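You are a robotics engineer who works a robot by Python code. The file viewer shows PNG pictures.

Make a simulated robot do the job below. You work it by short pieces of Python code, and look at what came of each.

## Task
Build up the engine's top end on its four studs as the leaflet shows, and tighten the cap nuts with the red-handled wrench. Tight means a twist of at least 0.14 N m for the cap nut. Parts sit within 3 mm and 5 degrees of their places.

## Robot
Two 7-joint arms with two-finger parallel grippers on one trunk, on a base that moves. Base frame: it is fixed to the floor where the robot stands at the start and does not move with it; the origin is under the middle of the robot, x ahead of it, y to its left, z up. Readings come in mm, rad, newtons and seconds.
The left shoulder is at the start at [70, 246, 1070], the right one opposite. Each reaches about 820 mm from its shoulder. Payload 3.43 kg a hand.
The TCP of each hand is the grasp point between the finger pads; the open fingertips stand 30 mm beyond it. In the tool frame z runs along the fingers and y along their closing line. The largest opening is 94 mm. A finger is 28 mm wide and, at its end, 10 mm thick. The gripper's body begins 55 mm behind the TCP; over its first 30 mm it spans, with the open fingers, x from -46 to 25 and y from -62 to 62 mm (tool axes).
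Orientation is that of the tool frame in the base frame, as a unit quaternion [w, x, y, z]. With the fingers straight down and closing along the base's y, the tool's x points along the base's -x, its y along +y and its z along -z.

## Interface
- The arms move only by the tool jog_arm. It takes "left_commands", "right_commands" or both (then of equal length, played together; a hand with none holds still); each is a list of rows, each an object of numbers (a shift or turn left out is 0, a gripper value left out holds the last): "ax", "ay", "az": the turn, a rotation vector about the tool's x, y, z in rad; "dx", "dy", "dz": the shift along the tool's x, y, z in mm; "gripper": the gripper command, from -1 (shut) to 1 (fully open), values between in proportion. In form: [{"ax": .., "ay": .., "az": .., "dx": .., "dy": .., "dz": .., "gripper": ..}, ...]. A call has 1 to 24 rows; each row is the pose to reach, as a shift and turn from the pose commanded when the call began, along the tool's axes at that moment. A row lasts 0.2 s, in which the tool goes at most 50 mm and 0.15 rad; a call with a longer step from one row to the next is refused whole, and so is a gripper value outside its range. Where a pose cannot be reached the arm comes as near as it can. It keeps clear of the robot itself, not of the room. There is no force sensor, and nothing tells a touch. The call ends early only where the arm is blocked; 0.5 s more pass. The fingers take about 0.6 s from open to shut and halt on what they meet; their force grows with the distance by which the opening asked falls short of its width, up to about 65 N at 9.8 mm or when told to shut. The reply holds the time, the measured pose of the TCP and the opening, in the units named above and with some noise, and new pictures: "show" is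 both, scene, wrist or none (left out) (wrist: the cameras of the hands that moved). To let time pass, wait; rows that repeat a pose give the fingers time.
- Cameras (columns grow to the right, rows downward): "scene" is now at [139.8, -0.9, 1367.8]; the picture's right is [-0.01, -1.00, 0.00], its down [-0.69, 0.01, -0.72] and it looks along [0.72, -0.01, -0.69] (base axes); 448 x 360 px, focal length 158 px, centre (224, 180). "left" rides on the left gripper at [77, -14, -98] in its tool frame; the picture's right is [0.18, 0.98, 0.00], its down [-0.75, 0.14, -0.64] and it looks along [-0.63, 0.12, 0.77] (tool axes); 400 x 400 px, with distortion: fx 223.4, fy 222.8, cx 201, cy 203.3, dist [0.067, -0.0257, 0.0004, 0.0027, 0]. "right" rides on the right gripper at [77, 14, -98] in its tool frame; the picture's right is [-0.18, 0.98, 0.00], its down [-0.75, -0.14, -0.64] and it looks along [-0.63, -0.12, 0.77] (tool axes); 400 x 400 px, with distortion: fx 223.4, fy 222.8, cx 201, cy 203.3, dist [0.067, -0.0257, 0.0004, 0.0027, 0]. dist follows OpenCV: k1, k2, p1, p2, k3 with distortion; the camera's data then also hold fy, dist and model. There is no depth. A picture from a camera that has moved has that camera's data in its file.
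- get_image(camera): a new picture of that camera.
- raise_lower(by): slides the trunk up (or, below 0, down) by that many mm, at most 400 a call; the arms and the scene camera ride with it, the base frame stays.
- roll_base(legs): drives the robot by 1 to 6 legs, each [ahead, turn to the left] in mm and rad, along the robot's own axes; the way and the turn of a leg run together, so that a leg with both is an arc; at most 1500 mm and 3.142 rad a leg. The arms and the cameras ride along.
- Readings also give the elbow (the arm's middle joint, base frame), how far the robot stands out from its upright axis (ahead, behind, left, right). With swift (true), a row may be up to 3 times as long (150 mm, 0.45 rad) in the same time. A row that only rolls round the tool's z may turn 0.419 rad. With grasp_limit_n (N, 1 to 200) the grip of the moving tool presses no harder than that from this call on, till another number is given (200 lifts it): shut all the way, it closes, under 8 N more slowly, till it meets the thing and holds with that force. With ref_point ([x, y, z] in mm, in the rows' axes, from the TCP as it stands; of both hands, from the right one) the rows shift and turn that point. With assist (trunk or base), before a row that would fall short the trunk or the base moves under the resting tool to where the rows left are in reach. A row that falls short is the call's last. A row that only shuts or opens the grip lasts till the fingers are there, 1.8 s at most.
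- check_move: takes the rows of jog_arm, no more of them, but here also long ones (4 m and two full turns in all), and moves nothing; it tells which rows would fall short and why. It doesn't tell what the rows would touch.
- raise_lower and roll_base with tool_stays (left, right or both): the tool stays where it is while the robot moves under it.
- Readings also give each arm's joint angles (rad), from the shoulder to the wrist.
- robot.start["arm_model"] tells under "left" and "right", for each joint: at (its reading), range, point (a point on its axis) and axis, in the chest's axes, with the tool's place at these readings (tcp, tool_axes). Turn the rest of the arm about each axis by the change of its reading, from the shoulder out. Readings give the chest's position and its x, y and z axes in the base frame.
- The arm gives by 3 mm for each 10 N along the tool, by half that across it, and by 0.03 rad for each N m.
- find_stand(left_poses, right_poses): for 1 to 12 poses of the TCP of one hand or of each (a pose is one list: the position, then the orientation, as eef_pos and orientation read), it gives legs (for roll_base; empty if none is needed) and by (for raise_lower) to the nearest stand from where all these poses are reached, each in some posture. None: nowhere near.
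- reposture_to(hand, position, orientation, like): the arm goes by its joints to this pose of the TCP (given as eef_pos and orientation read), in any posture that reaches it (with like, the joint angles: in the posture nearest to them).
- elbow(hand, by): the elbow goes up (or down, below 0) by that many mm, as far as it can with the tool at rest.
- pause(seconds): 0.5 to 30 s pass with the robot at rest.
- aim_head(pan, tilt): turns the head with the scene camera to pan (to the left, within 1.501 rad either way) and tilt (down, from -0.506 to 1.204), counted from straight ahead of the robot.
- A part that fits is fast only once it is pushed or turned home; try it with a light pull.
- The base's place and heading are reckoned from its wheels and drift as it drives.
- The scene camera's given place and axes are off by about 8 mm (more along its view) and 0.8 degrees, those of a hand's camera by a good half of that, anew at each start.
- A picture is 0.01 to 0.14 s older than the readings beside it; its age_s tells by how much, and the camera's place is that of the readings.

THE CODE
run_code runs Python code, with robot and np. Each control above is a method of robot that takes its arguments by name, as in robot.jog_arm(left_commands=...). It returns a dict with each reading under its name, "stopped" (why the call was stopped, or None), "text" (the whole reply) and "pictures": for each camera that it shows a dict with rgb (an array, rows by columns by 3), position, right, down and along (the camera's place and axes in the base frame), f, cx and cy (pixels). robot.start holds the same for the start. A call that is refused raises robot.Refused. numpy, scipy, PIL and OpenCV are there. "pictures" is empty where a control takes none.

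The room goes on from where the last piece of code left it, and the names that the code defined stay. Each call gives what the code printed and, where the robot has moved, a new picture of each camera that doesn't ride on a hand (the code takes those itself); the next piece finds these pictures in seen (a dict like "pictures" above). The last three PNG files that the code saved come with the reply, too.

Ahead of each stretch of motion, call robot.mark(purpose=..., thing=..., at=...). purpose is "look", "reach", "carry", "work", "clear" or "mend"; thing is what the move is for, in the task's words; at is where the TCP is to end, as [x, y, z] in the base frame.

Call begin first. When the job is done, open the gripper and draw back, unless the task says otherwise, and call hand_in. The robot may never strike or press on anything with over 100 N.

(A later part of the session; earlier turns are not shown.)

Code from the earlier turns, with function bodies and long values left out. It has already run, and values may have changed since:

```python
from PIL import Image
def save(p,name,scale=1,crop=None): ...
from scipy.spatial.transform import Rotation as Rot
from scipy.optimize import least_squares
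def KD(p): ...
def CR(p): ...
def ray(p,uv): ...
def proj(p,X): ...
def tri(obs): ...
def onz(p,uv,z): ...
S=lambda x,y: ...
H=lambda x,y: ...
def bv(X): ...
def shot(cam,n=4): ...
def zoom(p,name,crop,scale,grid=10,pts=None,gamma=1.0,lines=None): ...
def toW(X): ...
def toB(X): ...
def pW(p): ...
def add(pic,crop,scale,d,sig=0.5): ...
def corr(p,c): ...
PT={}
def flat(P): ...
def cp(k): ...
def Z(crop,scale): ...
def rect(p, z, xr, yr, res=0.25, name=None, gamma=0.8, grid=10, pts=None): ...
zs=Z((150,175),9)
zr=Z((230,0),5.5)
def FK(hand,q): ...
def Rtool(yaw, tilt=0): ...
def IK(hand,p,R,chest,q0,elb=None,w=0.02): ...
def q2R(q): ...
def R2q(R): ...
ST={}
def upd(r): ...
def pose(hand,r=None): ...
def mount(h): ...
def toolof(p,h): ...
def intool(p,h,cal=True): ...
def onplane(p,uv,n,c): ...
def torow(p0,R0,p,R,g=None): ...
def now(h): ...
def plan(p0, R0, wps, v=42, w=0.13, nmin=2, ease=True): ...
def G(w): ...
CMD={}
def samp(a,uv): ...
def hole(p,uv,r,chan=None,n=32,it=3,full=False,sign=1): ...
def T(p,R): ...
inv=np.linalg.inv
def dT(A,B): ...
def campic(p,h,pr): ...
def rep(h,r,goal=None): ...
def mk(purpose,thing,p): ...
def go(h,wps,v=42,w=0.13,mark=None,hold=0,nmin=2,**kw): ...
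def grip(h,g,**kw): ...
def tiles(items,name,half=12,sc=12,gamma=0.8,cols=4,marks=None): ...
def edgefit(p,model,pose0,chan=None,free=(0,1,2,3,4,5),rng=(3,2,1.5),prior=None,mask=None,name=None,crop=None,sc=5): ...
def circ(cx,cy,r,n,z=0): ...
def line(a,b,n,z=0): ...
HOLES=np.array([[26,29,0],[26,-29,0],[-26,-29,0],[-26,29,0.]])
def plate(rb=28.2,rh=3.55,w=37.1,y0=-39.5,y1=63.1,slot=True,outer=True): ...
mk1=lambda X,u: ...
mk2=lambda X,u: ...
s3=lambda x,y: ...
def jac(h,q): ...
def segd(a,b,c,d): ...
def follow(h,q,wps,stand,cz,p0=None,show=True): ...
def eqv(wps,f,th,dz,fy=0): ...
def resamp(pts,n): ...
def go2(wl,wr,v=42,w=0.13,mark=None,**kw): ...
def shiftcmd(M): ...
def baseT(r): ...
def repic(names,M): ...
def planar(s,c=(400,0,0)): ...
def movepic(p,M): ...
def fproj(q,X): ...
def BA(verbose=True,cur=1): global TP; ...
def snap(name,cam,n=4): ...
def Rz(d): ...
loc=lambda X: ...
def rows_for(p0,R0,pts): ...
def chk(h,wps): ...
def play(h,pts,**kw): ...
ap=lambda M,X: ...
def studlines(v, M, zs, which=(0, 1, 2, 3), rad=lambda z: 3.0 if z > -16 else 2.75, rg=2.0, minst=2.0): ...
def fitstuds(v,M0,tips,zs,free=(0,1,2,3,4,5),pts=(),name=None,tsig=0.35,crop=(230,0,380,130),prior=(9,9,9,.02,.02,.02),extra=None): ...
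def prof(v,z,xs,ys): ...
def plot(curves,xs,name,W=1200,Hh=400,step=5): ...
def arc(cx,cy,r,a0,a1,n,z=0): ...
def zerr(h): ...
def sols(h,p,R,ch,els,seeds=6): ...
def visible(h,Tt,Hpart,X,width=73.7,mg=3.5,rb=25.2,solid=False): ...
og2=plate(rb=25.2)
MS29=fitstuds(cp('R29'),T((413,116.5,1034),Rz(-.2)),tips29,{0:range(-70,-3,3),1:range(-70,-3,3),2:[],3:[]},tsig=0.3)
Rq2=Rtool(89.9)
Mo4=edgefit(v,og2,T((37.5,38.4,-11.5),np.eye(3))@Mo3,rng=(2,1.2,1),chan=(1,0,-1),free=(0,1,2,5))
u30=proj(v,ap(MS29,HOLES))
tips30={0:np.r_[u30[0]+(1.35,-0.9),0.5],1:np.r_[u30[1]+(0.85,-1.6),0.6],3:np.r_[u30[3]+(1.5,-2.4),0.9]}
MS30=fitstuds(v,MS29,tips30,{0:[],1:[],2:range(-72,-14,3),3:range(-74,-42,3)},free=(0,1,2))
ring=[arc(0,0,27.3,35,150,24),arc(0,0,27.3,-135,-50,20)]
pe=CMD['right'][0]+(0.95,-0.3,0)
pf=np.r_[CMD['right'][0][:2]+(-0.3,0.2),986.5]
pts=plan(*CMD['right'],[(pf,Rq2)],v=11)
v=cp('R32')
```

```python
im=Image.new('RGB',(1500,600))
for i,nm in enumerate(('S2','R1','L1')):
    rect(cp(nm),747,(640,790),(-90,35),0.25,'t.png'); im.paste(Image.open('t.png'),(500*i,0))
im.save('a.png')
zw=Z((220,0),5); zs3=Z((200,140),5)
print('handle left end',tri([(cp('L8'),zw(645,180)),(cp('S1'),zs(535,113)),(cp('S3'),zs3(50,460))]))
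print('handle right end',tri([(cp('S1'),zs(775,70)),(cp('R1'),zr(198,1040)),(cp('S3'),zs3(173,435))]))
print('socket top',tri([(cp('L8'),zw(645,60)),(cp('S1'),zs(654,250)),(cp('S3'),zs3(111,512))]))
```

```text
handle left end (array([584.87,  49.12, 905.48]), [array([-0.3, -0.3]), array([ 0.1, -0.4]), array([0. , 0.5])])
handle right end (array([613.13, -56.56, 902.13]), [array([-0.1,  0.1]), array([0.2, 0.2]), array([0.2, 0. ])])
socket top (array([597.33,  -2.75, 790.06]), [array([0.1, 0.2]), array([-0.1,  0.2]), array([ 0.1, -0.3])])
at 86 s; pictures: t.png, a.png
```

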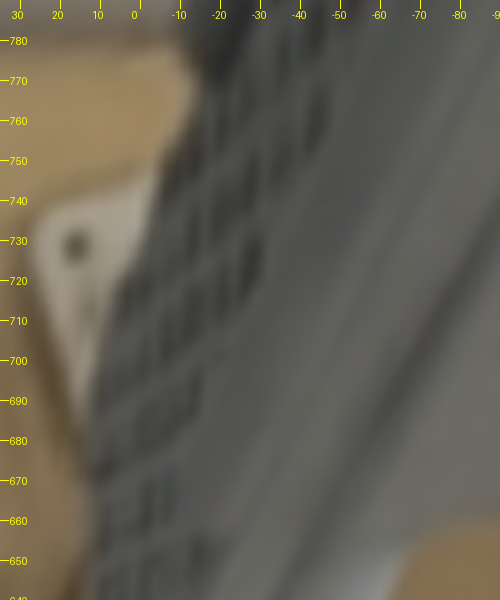

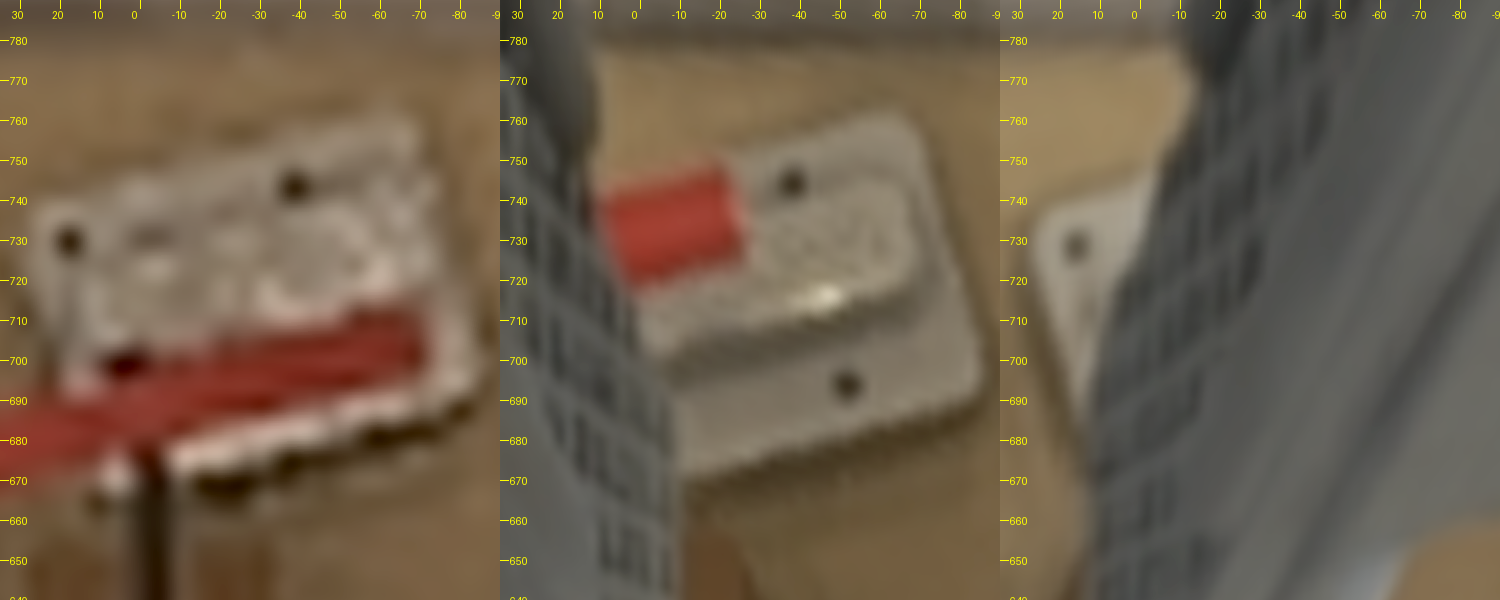

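```python
hc=np.mean([PT[k] for k in('h_a','h_b','h_c','h_d')],0); dv=(PT['h_d']+PT['h_c']-PT['h_a']-PT['h_b'])/2; hy=np.degrees(np.arctan2(dv[1],dv[0])); print(hc,hy)
Rh=Rtool(hy); ph_=hc+8*dv/np.linalg.norm(dv)
wr=[((412,120,1040),Rq2,G(90)),((412,112,1082),Rq2,G(90)),((420,-20,1070),Rq2,G(70)),((420,-130,965),Rq2,G(50))]
wl=[((628,200,1050),Rh),(np.r_[ph_[:2],862],Rh)]
r1=chk('right',wr)
r2=chk('left',wl+[(np.r_[ph_[:2],818],Rh),(np.r_[ph_[:2],1000],Rh),((540,150,1115),Rtool(40)),((500,100,1120),Rtool(90)),((412,124,1115),Rtool(90)),((412,124,1035),Rtool(90))])
follow('left',ST['left_joint angles'],wl+[(np.r_[ph_[:2],818],Rh),(np.r_[ph_[:2],1000],Rh),((540,150,1115),Rtool(40)),((500,100,1120),Rtool(90)),((412,124,1115),Rtool(90)),((412,124,1035),Rtool(90))],(103,0,0),1238)
```

```text
[627.36 155.62 796.47] -26.964947840154817
every row is in reach
left hand would fall short: row 6, 7, 8 (row 6: the arm would meet the other arm; short by 35.0 mm and 0.489 rad; the last pose is in reach with the trunk moved by -200.0 mm; with assist the robot looks for a place from which the rows are in reach)
[ 628  200 1050] err 0.0 q [ 2.02  0.73  1.    1.7   1.44  1.53 -0.09] elb [ 389.  420. 1326.] {'leaftop': 397, 'leafside': 397, 'wrench': 370, 'studs': 306}
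[634. 152. 862.] err 0.0 q [1.6  0.49 0.98 1.45 1.35 1.18 0.13] elb [ 440.  361. 1229.] {'leaftop': 274, 'leafside': 274, 'wrench': 186, 'studs': 205}
[634. 152. 818.] err 0.0 q [1.5  0.44 0.98 1.35 1.35 1.11 0.14] elb [ 443.  348. 1202.] {'leaftop': 269, 'leafside': 269, 'wrench': 154, 'studs': 193}
[ 634.  152. 1000.] err 0.0 q [1.89 0.58 1.02 1.62 1.43 1.42 0.04] elb [ 421.  385. 1303.] {'leaftop': 329, 'leafside': 329, 'wrench': 306, 'studs': 266}
[ 540  150 1115] err 0.0 q [2.16 0.79 1.12 2.01 1.43 1.68 1.29] elb [ 365.  433. 1352.] {'leaftop': 406, 'leafside': 406, 'wrench': 415, 'studs': 300}
[ 500  100 1120] err 0.0 q [2.12 0.7  1.23 2.09 1.44 1.68 2.35] elb [ 382.  411. 1355.] {'leaftop': 387, 'leafside': 387, 'wrench': 417, 'studs': 288}
[ 412  124 1115] err 0.0 q [2.18 0.88 1.26 2.43 1.44 1.69 2.52] elb [ 348.  451. 1349.] {'leaftop': 425, 'leafside': 425, 'wrench': 443, 'studs': 269}
[ 412  124 1035] err 0.0 q [2.02 0.84 1.12 2.46 1.24 1.51 2.66] elb [ 371.  443. 1320.] {'leaftop': 372, 'leafside': 372, 'wrench': 373, 'studs': 189}
at 86 s; pictures: scene
```

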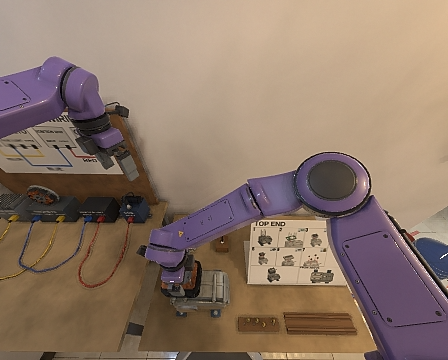

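```python
def go2(wl,wr,v=42,w=0.13,mark=None,**kw):
    n=max(len(plan(*CMD['left'],wl,v,w)),len(plan(*CMD['right'],wr,v,w))); assert n<=24,n
    pl_=plan(*CMD['left'],wl,v,w,nmin=n); pr_=plan(*CMD['right'],wr,v,w,nmin=n)
    if mark: mk(*mark)
    r=upd(robot.jog_arm(left_commands=rows_for(*CMD['left'],pl_),right_commands=rows_for(*CMD['right'],pr_),**kw))
    CMD['left']=(pl_[-1][0],pl_[-1][1]); CMD['right']=(pr_[-1][0],pr_[-1][1])
    rep('left',r); rep('right',r)
    if r['stopped'] or 'short' in r['text']: print(r['text']); raise RuntimeError('stopped')
    return r
go2(wl,wr,v=34,mark=('reach','cylinder head',np.r_[ph_[:2],862]))
L14=snap('L14','left',6); R33=snap('R33','right',6)
zoom(L14,'l.png',(60,0,340,260),4,grid=20,pts=proj(cp('L14'),[PT[k] for k in('h_a','h_b','h_c','h_d')]))
zoom(R33,'r.png',(40,0,200,160),7,grid=10)
```

```text
left cmd [634.49 151.99 862.  ] width 94.2 q [1.602, 0.494, 0.986, 1.459, 1.349, 1.183, 0.136] elbow [ 441.  367. 1229.] chest z 1237.8 stopped None
   eef-cmd [-1.36  2.99  2.   -0.01 -0.11  0.17] cam-cmd [ 0.42  1.72  2.48  0.02 -0.1   0.26]
right cmd [ 420. -130.  965.] width 52.3 q [2.176, 0.609, 0.721, 2.4, 1.314, 1.063, -0.293] elbow [ 388. -394. 1358.] chest z 1237.8 stopped None
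   eef-cmd [-1.59 -0.11  0.1  -0.2   0.3   0.04] cam-cmd [-1.09 -1.02 -0.73 -0.15  0.3   0.19]
at 89 s; pictures: scene, l.png, r.png
```

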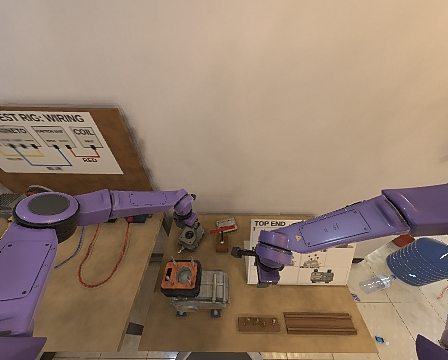

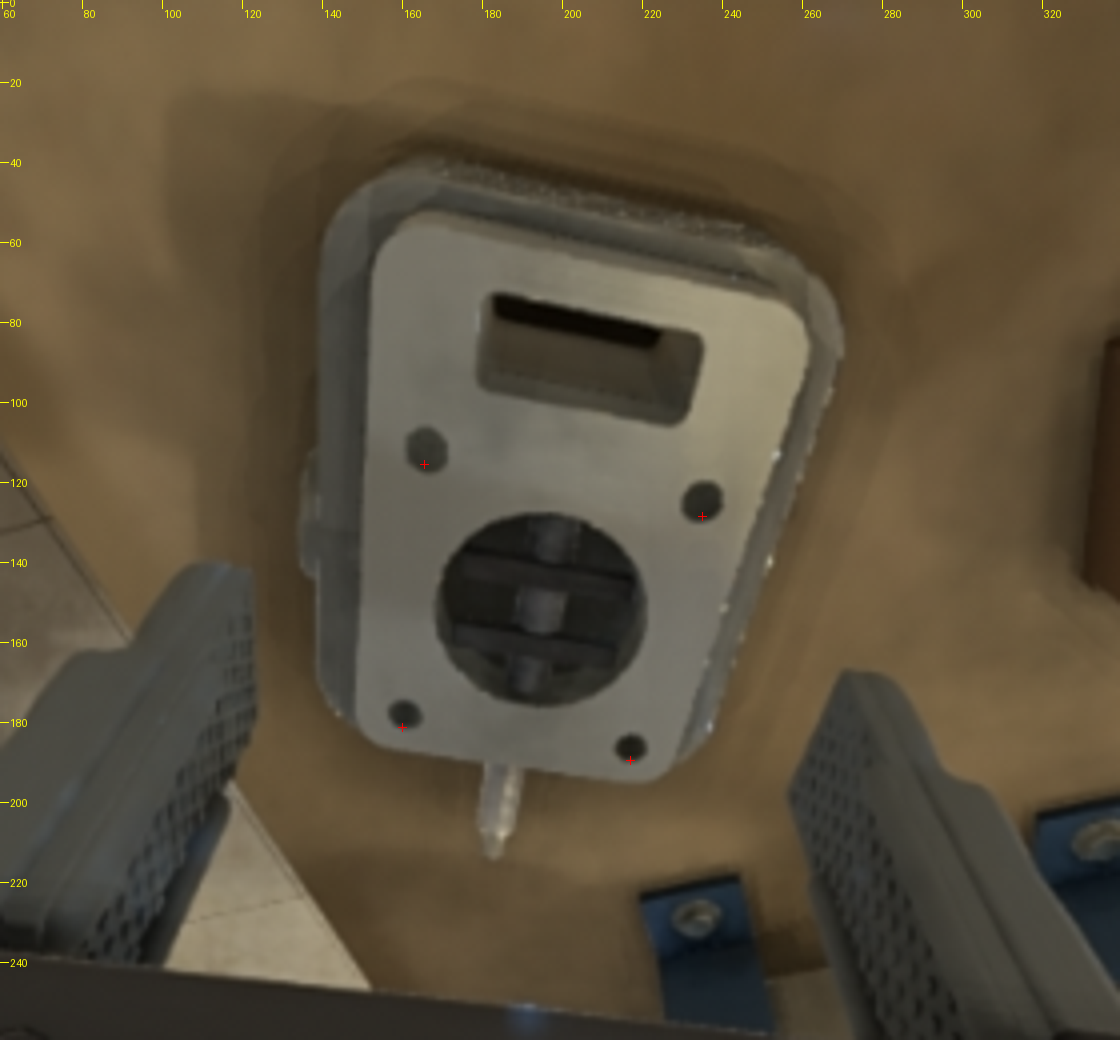

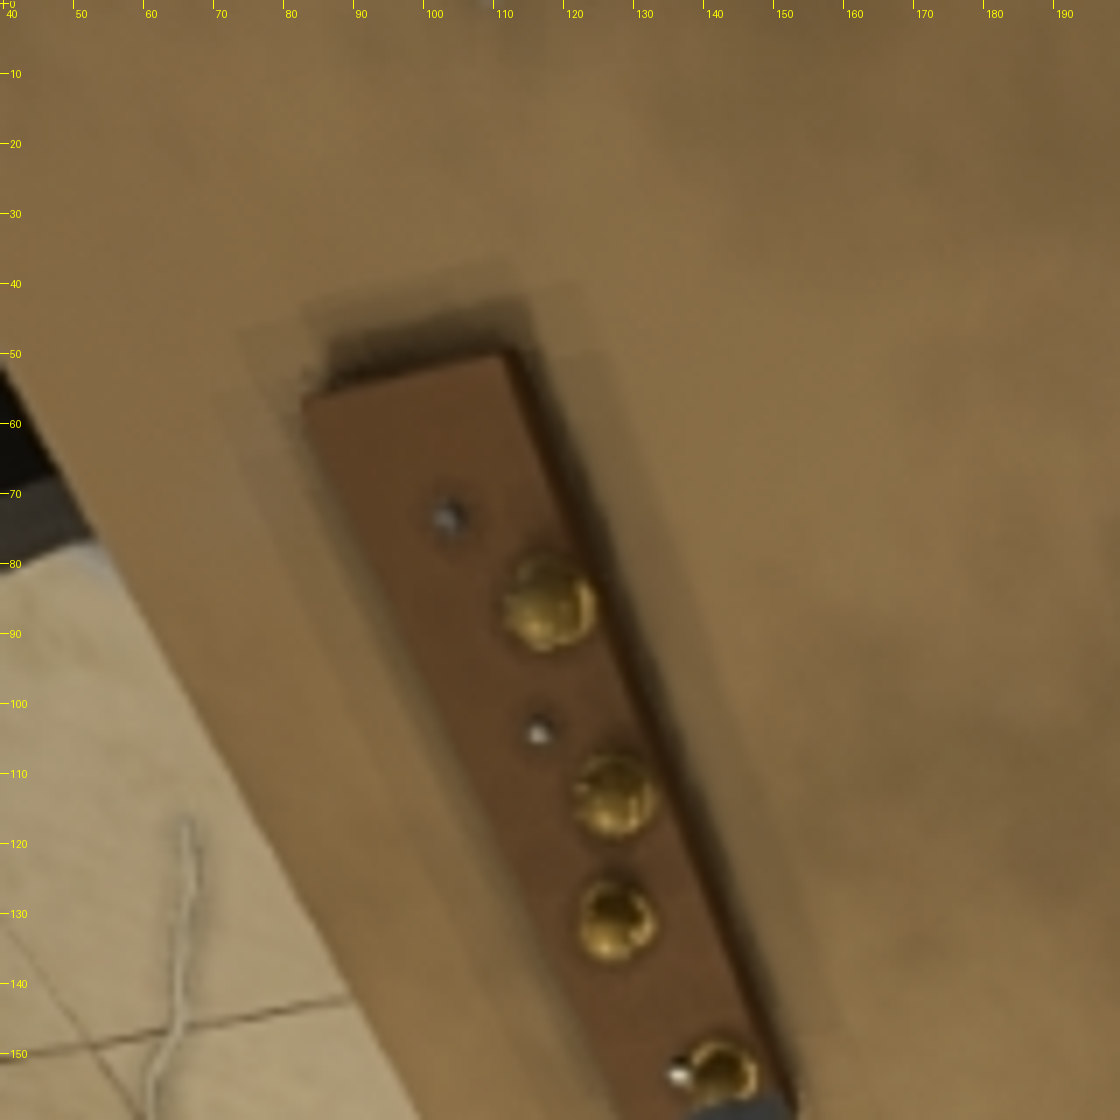

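```python
v=cp('L14')
def htop(rr=20.6,rh=3.75): return [circ(h_[0],h_[1],rh,20) for h_ in HOLES]+[circ(0,0,rr,50),line((-14,41.2),(14,41.2),8),line((-14,55.6),(14,55.6),8),line((19,45),(19,52),3),line((-19,45),(-19,52),3),line((37.1,-28),(37.1,52),16),line((-37.1,-28),(-37.1,52),16),line((-26,-39.5),(26,-39.5),10)]
z14l=Z((60,0),4)
hp=[hole(L14,z14l(*u),r_) for u,r_ in(((427,450),5.3),((404,714),3.9),((631,748),3.7),((702,501),5.3))]
def pnp(v,M0,X,U,free=(0,1,2,5)):
    free=list(free); TT=lambda x:T(M0[:3,3]+x[:3],Rot.from_rotvec(x[3:]).as_matrix()@M0[:3,:3])
    def f(y):
        x=np.zeros(6); x[free]=y; return (fproj(v,ap(TT(x),X))-np.array(U)).ravel()
    s=least_squares(f,np.zeros(len(free)),x_scale='jac'); x=np.zeros(6); x[free]=s.x; M=TT(x)
    print('pnp',M[:3,3],np.degrees(Rot.from_matrix(M[:3,:3]).as_euler('xyz')),'res',s.fun.round(1)); return M
MH=T(hc,Rz(hy-90)); print(proj(v,ap(MH,HOLES)),hp)
MH=pnp(v,MH,HOLES[[3,2,1,0]],hp)
c,el,e=hole(L14,z14l(541,609),25,full=True,n=60); E=np.array([onz(v,x,MH[2,3]) for x in e]); print('recess',ap(inv(MH),E).mean(0),np.median(np.linalg.norm(ap(inv(MH),E)[:,:2],axis=1)))
MH=edgefit(v,htop(),MH,free=(0,1,2,5),rng=(1.5,1.2,1),name='b.png')
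Mi=inv(MH)
for d in(6,8,10,12,14,16,18): print(d,'sides',ap(Mi,onz(v,z14l(320,330),MH[2,3]-d)).round(1),ap(Mi,onz(v,z14l(800,480),MH[2,3]-d)).round(1),'flange foot',ap(Mi,onz(v,z14l(600,243),MH[2,3]-d)).round(1))
print('plug',tri([(v,z14l(492,853)),(cp('L8'),zw(130,372)),(cp('R1'),zr(800,615))]),ap(Mi,PT['plug']))
```

```text
[[235.16 128.56]
 [217.09 189.73]
 [160.19 181.4 ]
 [165.62 115.72]] [array([166.27, 112.08]), array([160.8 , 178.17]), array([217.32, 186.5 ]), array([235.13, 124.96])]
pnp [628.72 154.92 793.43] [   0.     0.  -116.9] res [-0.1  0.1 -0.  -0.  -0.  -0.   0.1  0. ]
recess [-0.13  0.79  0.  ] 21.902561991763733
edgefit n [142] med res px 0.19 pos [628.37 155.05 792.86] rot [   0.     0.  -116.9]
6 sides [-46.3  43.7  -6. ] [44.7 34.4 -6. ] flange foot [-1.4 64.8 -6. ]
8 sides [-46.6  43.2  -8. ] [45.3 33.8 -8. ] flange foot [-1.2 64.6 -8. ]
10 sides [-47.   42.7 -10. ] [ 46.   33.1 -10. ] flange foot [ -1.1  64.3 -10. ]
12 sides [-47.4  42.2 -12. ] [ 46.7  32.5 -12. ] flange foot [ -1.   64.1 -12. ]
14 sides [-47.8  41.7 -14. ] [ 47.3  31.9 -14. ] flange foot [ -0.8  63.8 -14. ]
16 sides [-48.1  41.2 -16. ] [ 48.   31.3 -16. ] flange foot [ -0.7  63.5 -16. ]
18 sides [-48.5  40.7 -18. ] [ 48.6  30.7 -18. ] flange foot [ -0.6  63.3 -18. ]
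plug (array([552.07, 193.75, 775.5 ]), [array([-0.1,  1.3]), array([-0.3, -0.5]), array([-0.7, -0.1])]) [  0.63 -86.27 -13.53]
at 89 s; pictures: b.png
```

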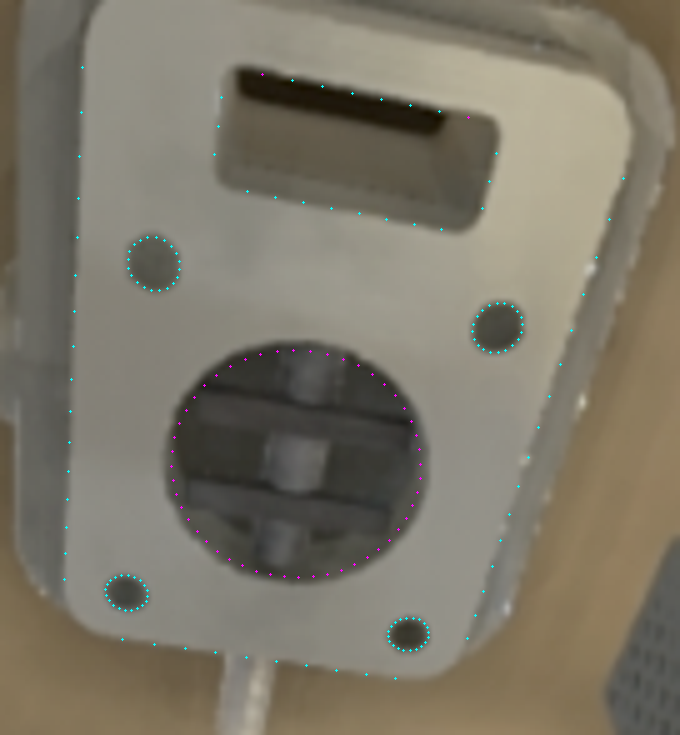

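```python
Rh=Rtool(-26.9); pg=np.r_[ap(T((628.6,155,793.3),Rz(-116.9)),[0,7,0])[:2],810.8]
go('left',[(pg,Rh)],v=18,mark=('reach','cylinder head'))
L15=snap('L15','left',4)
hmod=htop(22.0)
MH0=edgefit(cp('L15'),hmod,MH,rng=(3,2,1.2,1),name='a.png')
loc_=ap(inv(MH0),pg); print('tcp in head',loc_)
if abs(loc_[0])<2 and abs(loc_[2]-17.5)<2.5:
    grip('left',-1,grasp_limit_n=55)
    mk('carry','cylinder head',(412,124,1035))
    go('left',[(pg+(0,0,30),Rh)],v=16)
    L16=snap('L16','left',4)
    MH1=edgefit(cp('L16'),hmod,T((0,0,30),np.eye(3))@MH0,rng=(3,2,1.2,1),name='b.png',crop=(60,0,340,260),sc=4)
    HH=inv(T(*CMD['left']))@MH1; print(HH[:3,3])
```

```text
left cmd [634.84 151.83 810.8 ] width 94.2 q [1.48, 0.433, 0.983, 1.332, 1.344, 1.103, 0.134] elbow [ 442.  349. 1195.] chest z 1237.8 stopped None
   eef-cmd [ 1.9   2.03 -0.6  -0.01 -0.11  0.11] cam-cmd [ 1.7   1.79  1.47 -0.09 -0.07  0.14]
edgefit n [185] med res px 0.2 pos [627.38 155.74 794.07] rot [  -0.36    0.14 -116.85]
tcp in head [ 0.08  8.31 16.78]
left cmd [634.84 151.83 810.8 ] width 73.7 q [1.48, 0.433, 0.983, 1.332, 1.344, 1.103, 0.138] elbow [ 442.  349. 1195.] chest z 1237.7 stopped None
   eef-cmd [ 1.88  2.13 -0.9  -0.13 -0.1   0.32] cam-cmd [ 1.21  0.57  0.16 -0.09 -0.16  0.32]
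left cmd [634.84 151.83 840.8 ] width 73.7 q [1.557, 0.476, 0.983, 1.422, 1.342, 1.15, 0.147] elbow [ 439.  359. 1220.] chest z 1237.7 stopped None
   eef-cmd [-1.88  3.41  1.5  -0.11  0.01  0.22] cam-cmd [-0.09  1.97  1.98 -0.18 -0.12  0.31]
edgefit n [184] med res px 0.19 pos [627.32 155.47 824.52] rot [  -0.38    0.23 -117.09]
[-8.36  0.16 16.28]
at 94 s; pictures: scene, a.png, b.png
```

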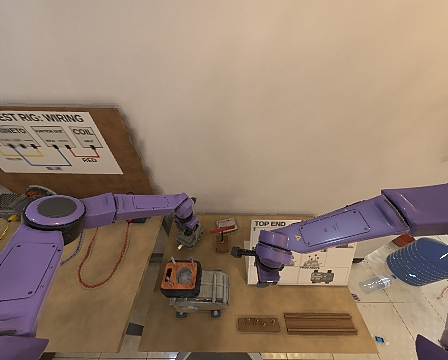

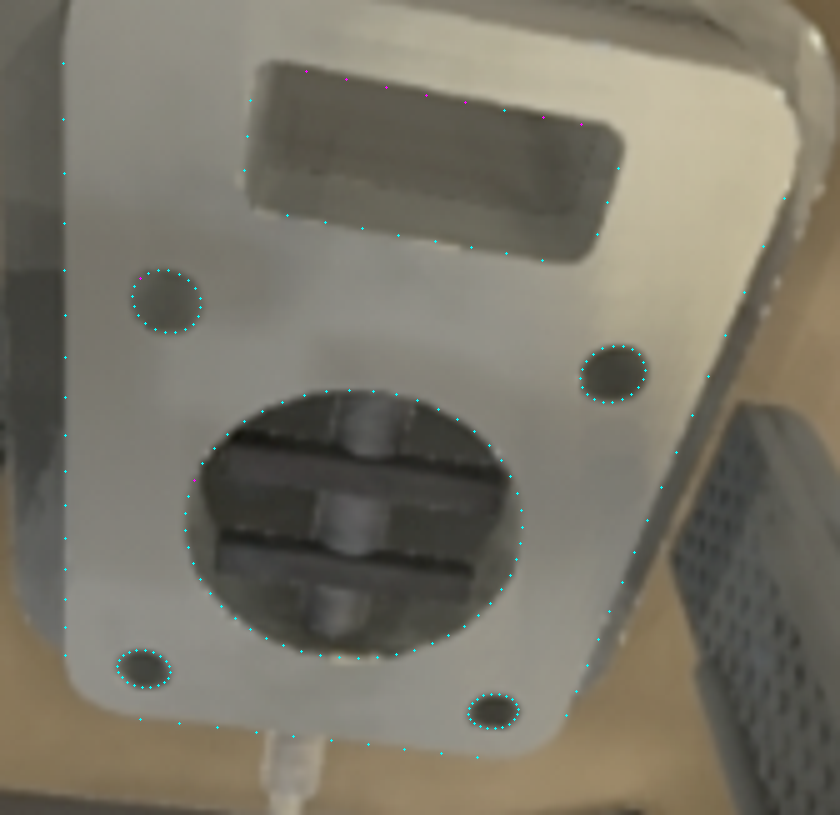

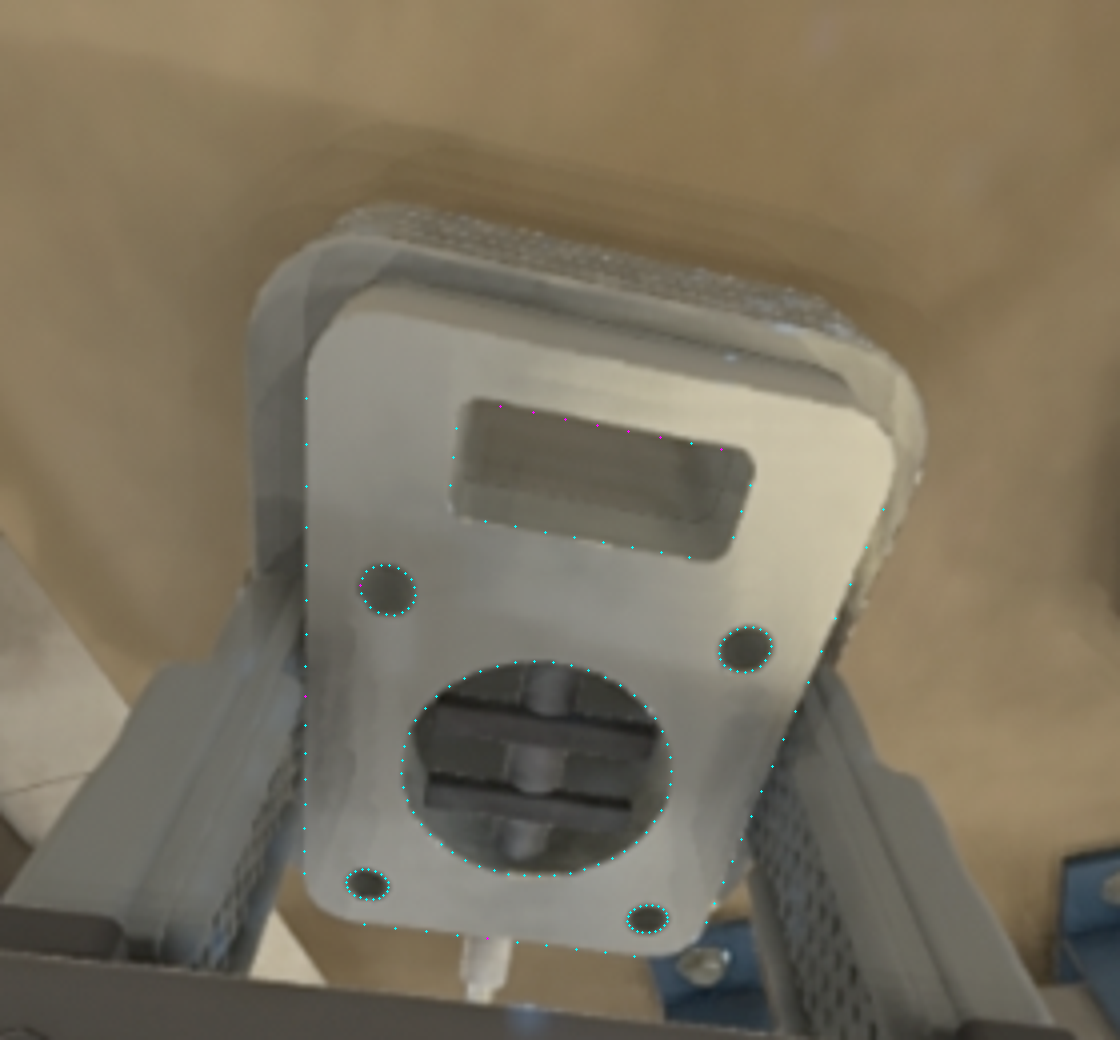

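```python
Rl=Rtool(90)
wp=[((632,152,980),Rtool(-20)),((590,125,1100),Rtool(35)),((510,94,1117),Rl)]
r=chk('left',wp+[((412,124,1115),Rl),((412,124,1025),Rl)])
if 'every row' in r['text']:
    go('left',wp,v=38,w=0.135,mark=('carry','cylinder head'))
    L17=snap('L17','left',6)
    zoom(L17,'l.png',(0,0,220,180),6,gamma=0.8,pts=proj(cp('L17'),np.array([411,116,1034])+HOLES))
```

```text
every row is in reach
left cmd [ 510.   94. 1117.] width 73.7 q [2.11, 0.661, 1.236, 2.051, 1.445, 1.674, 2.353] elbow [ 389.  406. 1353.] chest z 1237.7 stopped None
   eef-cmd [-1.21  0.17 -0.1   0.    0.    0.19] cam-cmd [-0.17 -0.08  0.73  0.04  0.08  0.16]
at 98 s; pictures: scene, l.png
```

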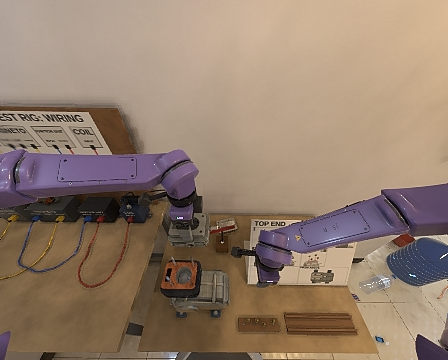

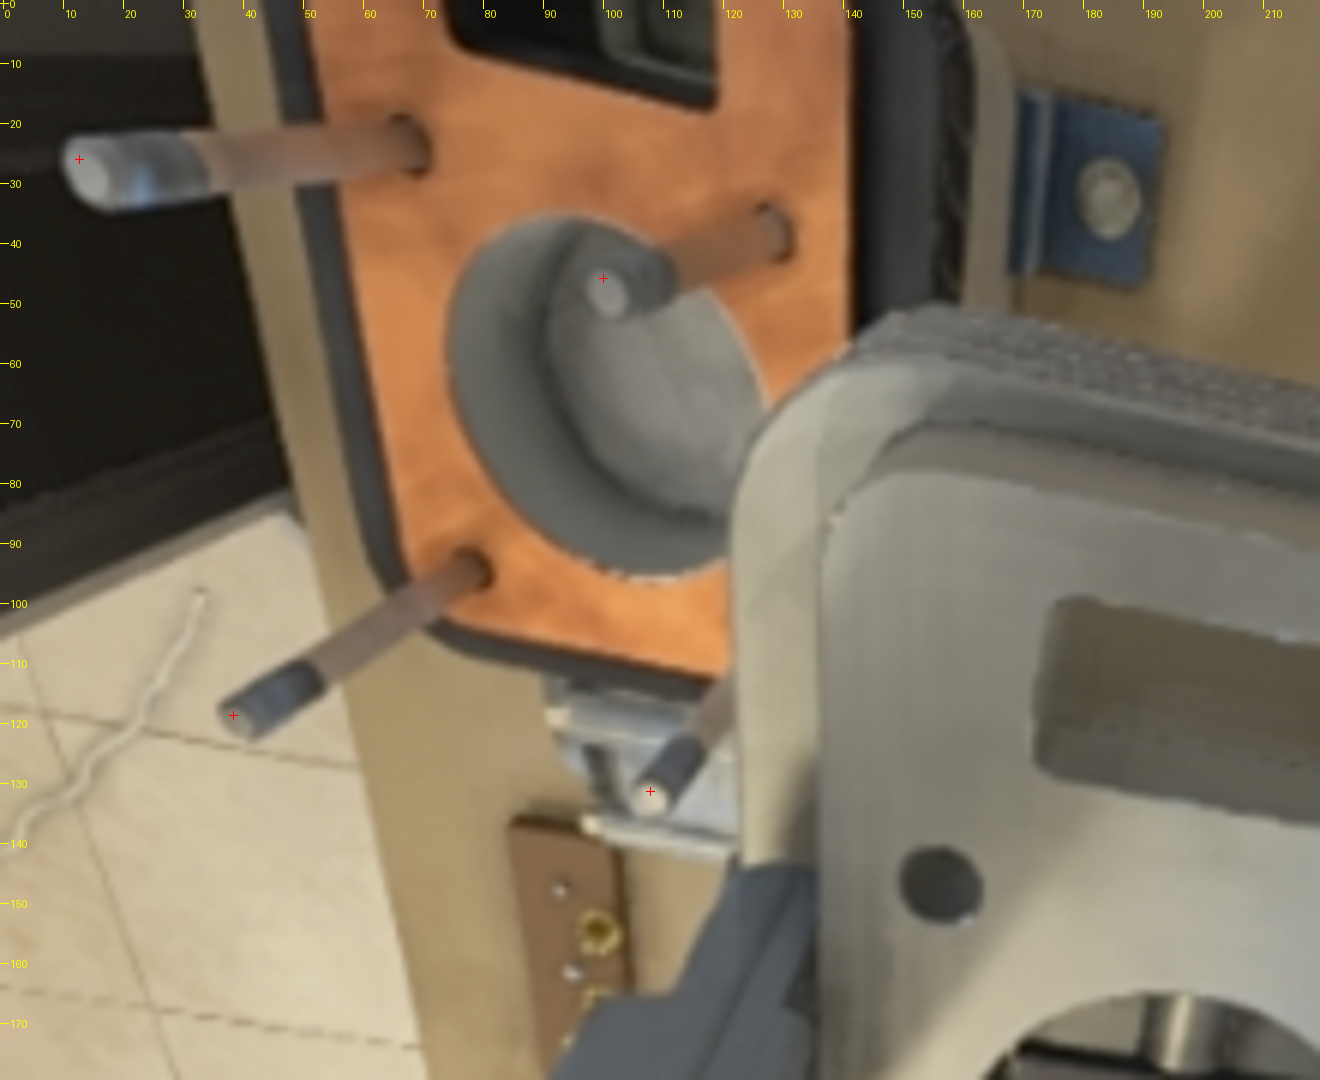

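```python
z17=Z((0,0),6); v=cp('L17')
tips17={0:np.array(z17(607,292)),1:np.array(z17(651,798)),2:np.r_[z17(236,720),0.6],3:np.array(z17(88,172))}
MS17=fitstuds(v,T((411,114.5,1033.5),Rz(-.2)),tips17,{0:range(-70,-20,3),1:range(-30,-3,3),2:range(-68,-3,3),3:range(-68,-3,3)},tsig=0.3,name='a.png',crop=(0,0,150,145))
ogm=[arc(0,0,25.2,40,290,40),line((37.1,15),(37.1,45),8),line((-37.1,-28),(-37.1,45),20),line((-26,-39.5),(15,-39.5),12),line((-14,41.2),(14,41.2),8)]
MO17=edgefit(v,ogm,MS17@T((0,0,-76),np.eye(3)),chan=(1,0,-1),free=(0,1,2,5),rng=(2,1.5,1),name='b.png',sc=6); print(ap(MS17,[0,0,-76]))
MH2=edgefit(v,hmod,T(*CMD['left'])@HH,rng=(2,1.2,1)); print('bottom',ap(MH2,[0,0,-54]))
Tref=T(*CMD['left'])@inv(T(pg,Rh)); print('up by bench reference',Tref[:3,2])
```

```text
studs n 53 pos [ 410.85  114.73 1033.21] rot [-0.44 -0.03 -0.15] sd [0.18 0.13 0.41 0.2  0.34 0.09] tipres [[0.1, 0.1], [0.0, 0.1], [0.1, 0.5], [0.0, 0.2]]
edgefit n [83] med res px 0.11 pos [411.52 114.68 957.72] rot [-0.44 -0.03 -0.38]
[410.88 114.14 957.21]
edgefit n [187] med res px 0.13 pos [ 510.03   85.73 1100.91] rot [-0.42  0.   -0.18]
bottom [ 510.02   85.34 1046.91]
up by bench reference [0. 0. 1.]
at 98 s; pictures: a.png, b.png
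```

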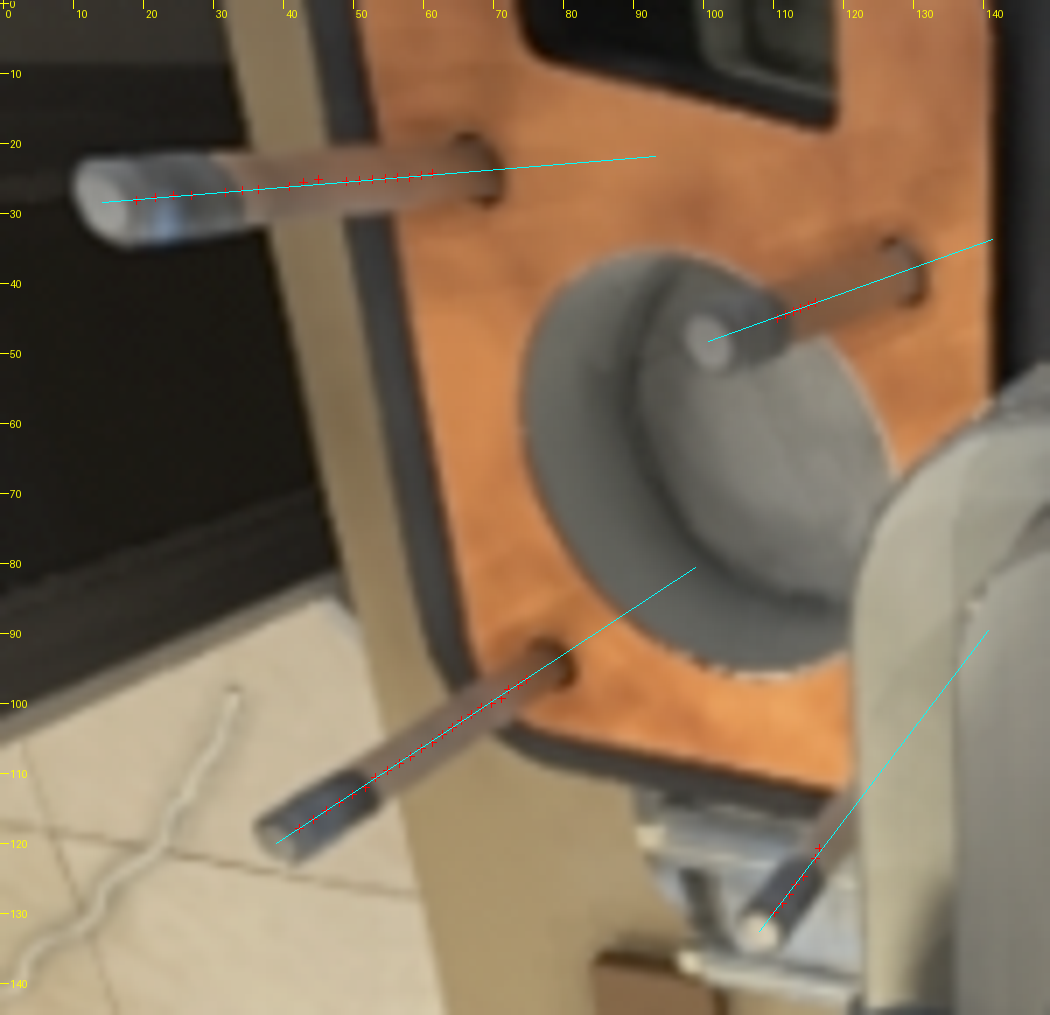

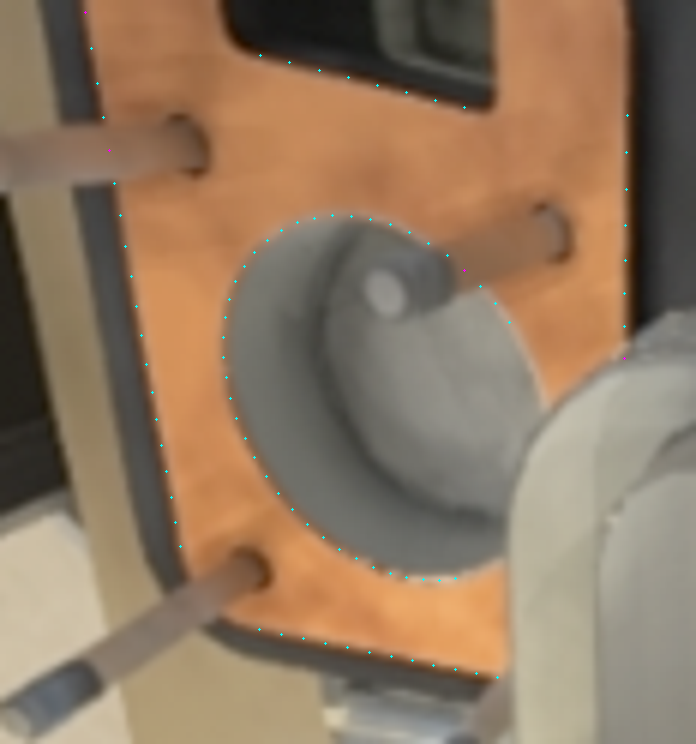

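```python
p17=CMD['left'][0].copy(); ptar=p17+(-99.17,29.39,0)
go('left',[(ptar+(0,-18,-7),Rl)],v=24,mark=('carry','cylinder head'))
L18=snap('L18','left',6); v=cp('L18')
oge=[line((-26,63.1),(26,63.1),24),arc(26.1,52.1,11,10,90,10),arc(-26.1,52.1,11,90,170,10),line((-14,55.6),(14,55.6),10)]
MO18=edgefit(v,oge,MO17,chan=(1,0,-1),free=(0,1,5),rng=(3,2,1.5,1),name='b.png',sc=6,crop=(100,0,300,110))
```

```text
left cmd [ 410.83  105.39 1110.  ] width 73.7 q [2.15, 0.787, 1.292, 2.4, 1.456, 1.655, 2.594] elbow [ 366.  434. 1353.] chest z 1237.4 stopped None
   eef-cmd [-0.76  0.08  1.2   0.    0.    0.19] cam-cmd [-0.6  -0.34  0.85  0.02  0.07  0.18]
edgefit n [52] med res px 0.14 pos [410.95 115.22 957.72] rot [-0.44 -0.03 -0.31]
at 100 s; pictures: scene, b.png
```

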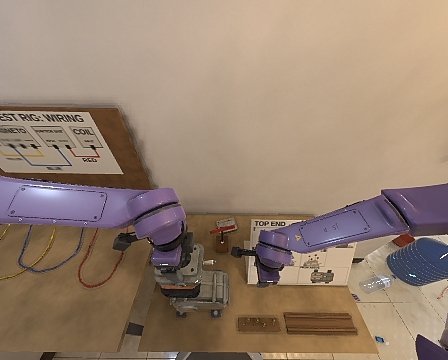

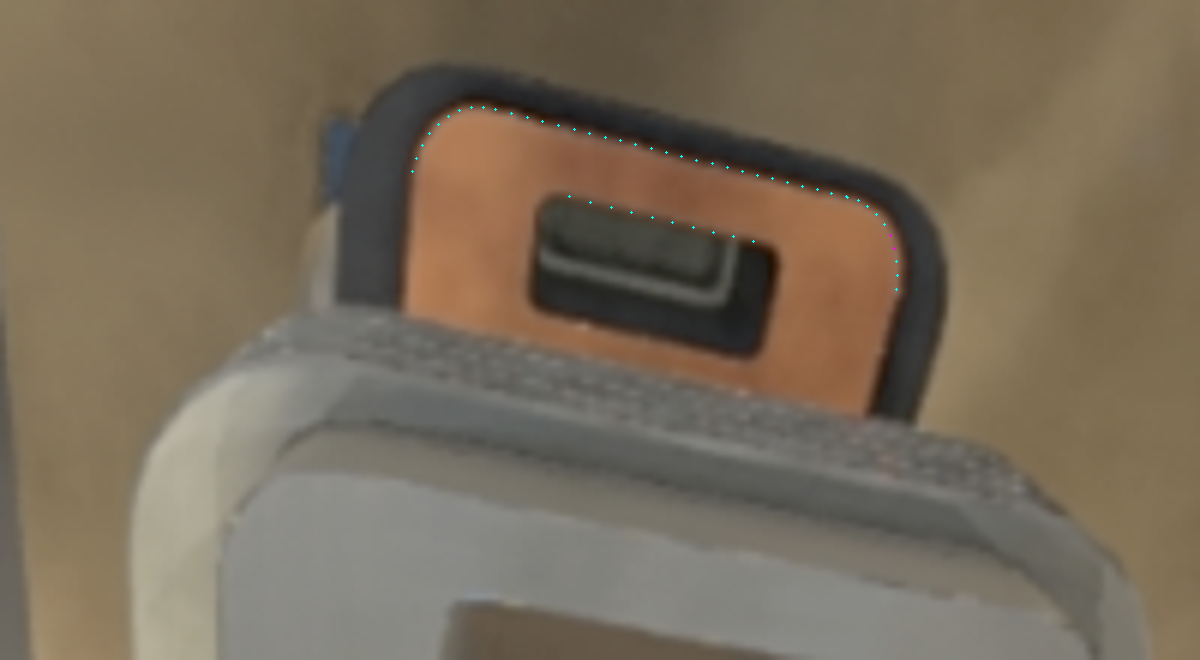

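```python
oge2=oge+[line((-14,41.2),(14,41.2),10),line((19,45),(19,52),4),line((-19,45),(-19,52),4),line((37.1,38),(37.1,50),5),line((-37.1,36),(-37.1,50),5)]
MO18=edgefit(v,oge2,MO17,free=(0,1,5),rng=(2,1.5,1))
MO17b=edgefit(cp('L17'),ogm,MO17,free=(0,1,5),rng=(2,1.5,1))
d=(MO18[:3,3]-MO17b[:3,3]); print(d)
pt2=ptar+np.r_[d[:2],0]
z_hover=1117-(1046.9-1033.2)+3
mk('carry','cylinder head',(411,124,1030))
play('left',[(pt2+(0,y_,0)+(0,0,z_-1117),Rl) for y_,z_ in((-12,1109),(-5,1108),(-1,1107),(0,z_hover),(0,z_hover),(0,z_hover-2.5),(0,z_hover-5),(0,z_hover-8),(0,z_hover-11),(0,z_hover-14))])
L19=snap('L19','left',4); v=cp('L19')
MH3=edgefit(v,hmod,T(*CMD['left'])@HH,rng=(2,1.2,1),name='b.png',crop=(60,0,340,260),sc=4); print((inv(T(*CMD['left']))@MH3)[:3,3],HH[:3,3])
```

```text
edgefit n [81] med res px 0.2 pos [411.22 115.17 957.72] rot [-0.44 -0.03 -0.31]
edgefit n [82] med res px 0.23 pos [411.42 114.45 957.72] rot [-0.44 -0.03 -0.39]
[-0.2   0.72  0.  ]
left cmd [ 410.63  124.11 1092.3 ] width 73.7 q [2.14, 0.862, 1.232, 2.449, 1.398, 1.634, 2.576] elbow [ 355.  449. 1342.] chest z 1237.4 stopped None
   eef-cmd [-1.66 -0.11  0.    0.    0.    0.1 ] cam-cmd [-1.18 -1.05  0.87  0.07  0.13  0.2 ]
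edgefit n [183] med res px 0.12 pos [ 410.66  115.87 1076.22] rot [-0.48  0.03 -0.21]
[-8.25  0.03 16.08] [-8.36  0.16 16.28]
at 102 s; pictures: scene, b.png
```

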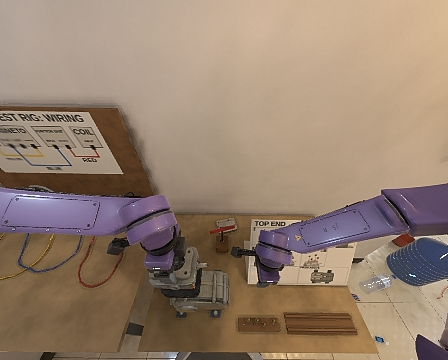

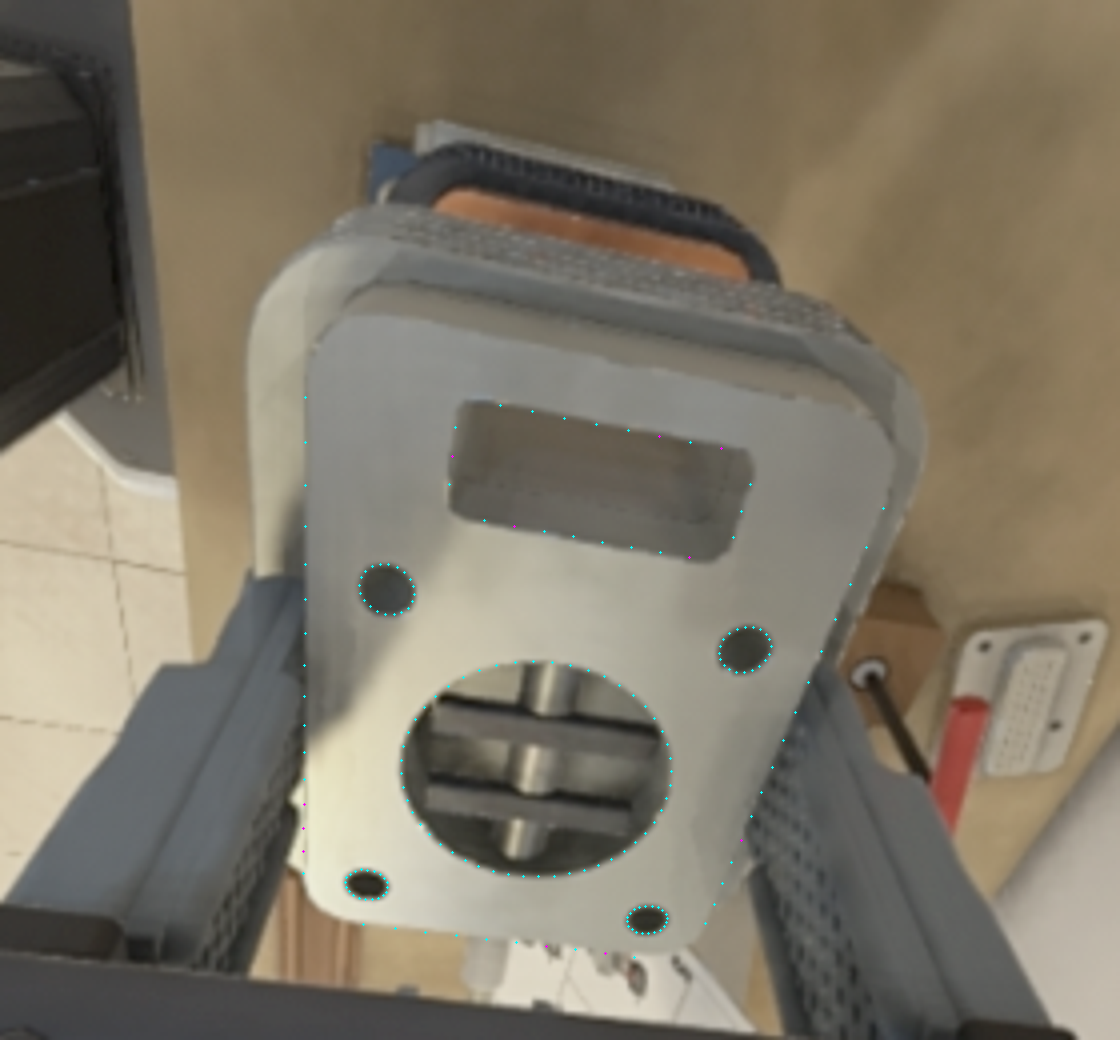

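```python
pk=np.r_[pt2[:2],1032]
go('left',[(pk,Rl)],v=10,mark=('carry','cylinder head'))
L20=snap('L20','left',4); v=cp('L20')
MH4=edgefit(v,hmod[4:],T(*CMD['left'])@HH,rng=(2,1.2,1),name='b.png',crop=(60,0,340,260),sc=4); print((inv(T(*CMD['left']))@MH4)[:3,3])
```

```text
left cmd [ 410.63  124.11 1032.  ] width 73.7 q [2.023, 0.824, 1.117, 2.461, 1.241, 1.51, 2.686] elbow [ 373.  445. 1321.] chest z 1237.4 stopped None
   eef-cmd [-2.04 -0.62  1.7  -0.02  0.16  0.19] cam-cmd [-0.24  0.03  2.24  0.04  0.02  0.14]
edgefit n [98] med res px 0.19 pos [ 410.65  115.56 1015.62] rot [-0.   -0.16 -0.14]
[-8.55  0.02 16.38]
at 104 s; pictures: scene, b.png
```

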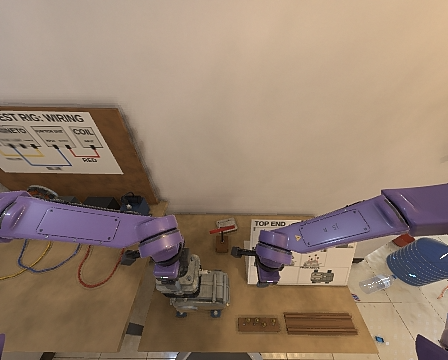

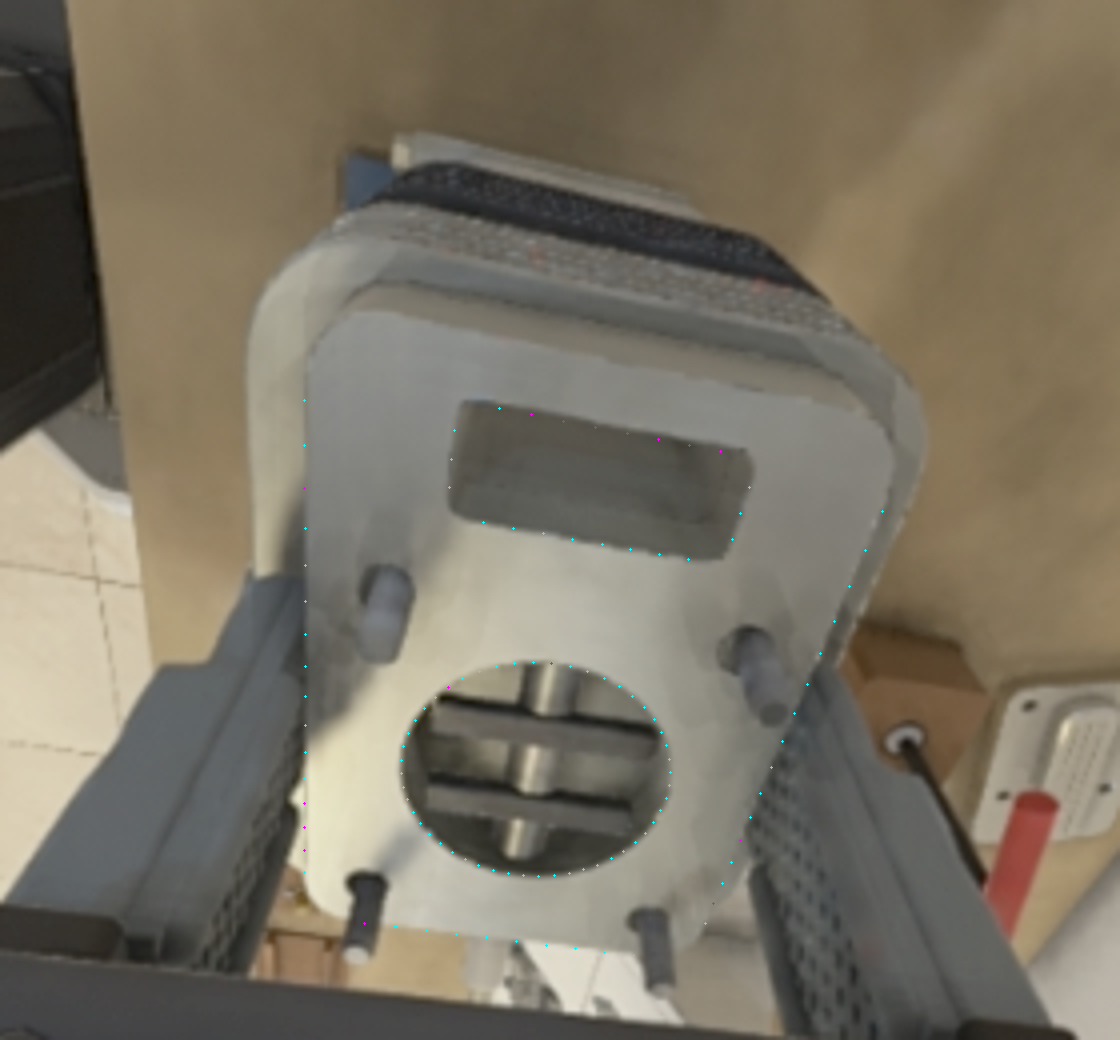

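```python
def tipsfit(p,v,M0,offs=None,name='a.png'):
    u=proj(v,ap(M0,HOLES)); tiles([(p,x) for x in u],name,half=12,sc=14,gamma=0.9); return u
z20=Z((60,0),4)
tips20={0:np.array(z20(773,714)),1:np.r_[z20(660,990),0.6],2:np.array(z20(356,955)),3:np.r_[z20(378,648),0.8]}
MS20=fitstuds(v,T((410.8,115,1032),Rot.from_euler('xz',[-.4,-.2],degrees=True).as_matrix()),tips20,{i:range(-13,-2) for i in range(4)},free=(0,1,2))
tipsfit(L20,v,MS20); print('protrusion',MS20[2,3]-MH4[2,3])
```

```text
studs n 38 pos [ 411.71  116.04 1032.48] rot [-0.4  0.  -0.2] sd [0.06 0.18 0.29] tipres [[0.1, -0.2], [0.3, 0.1], [0.3, 0.0], [-0.2, 0.5]]
protrusion 16.86527124135762
at 104 s; pictures: a.png
```

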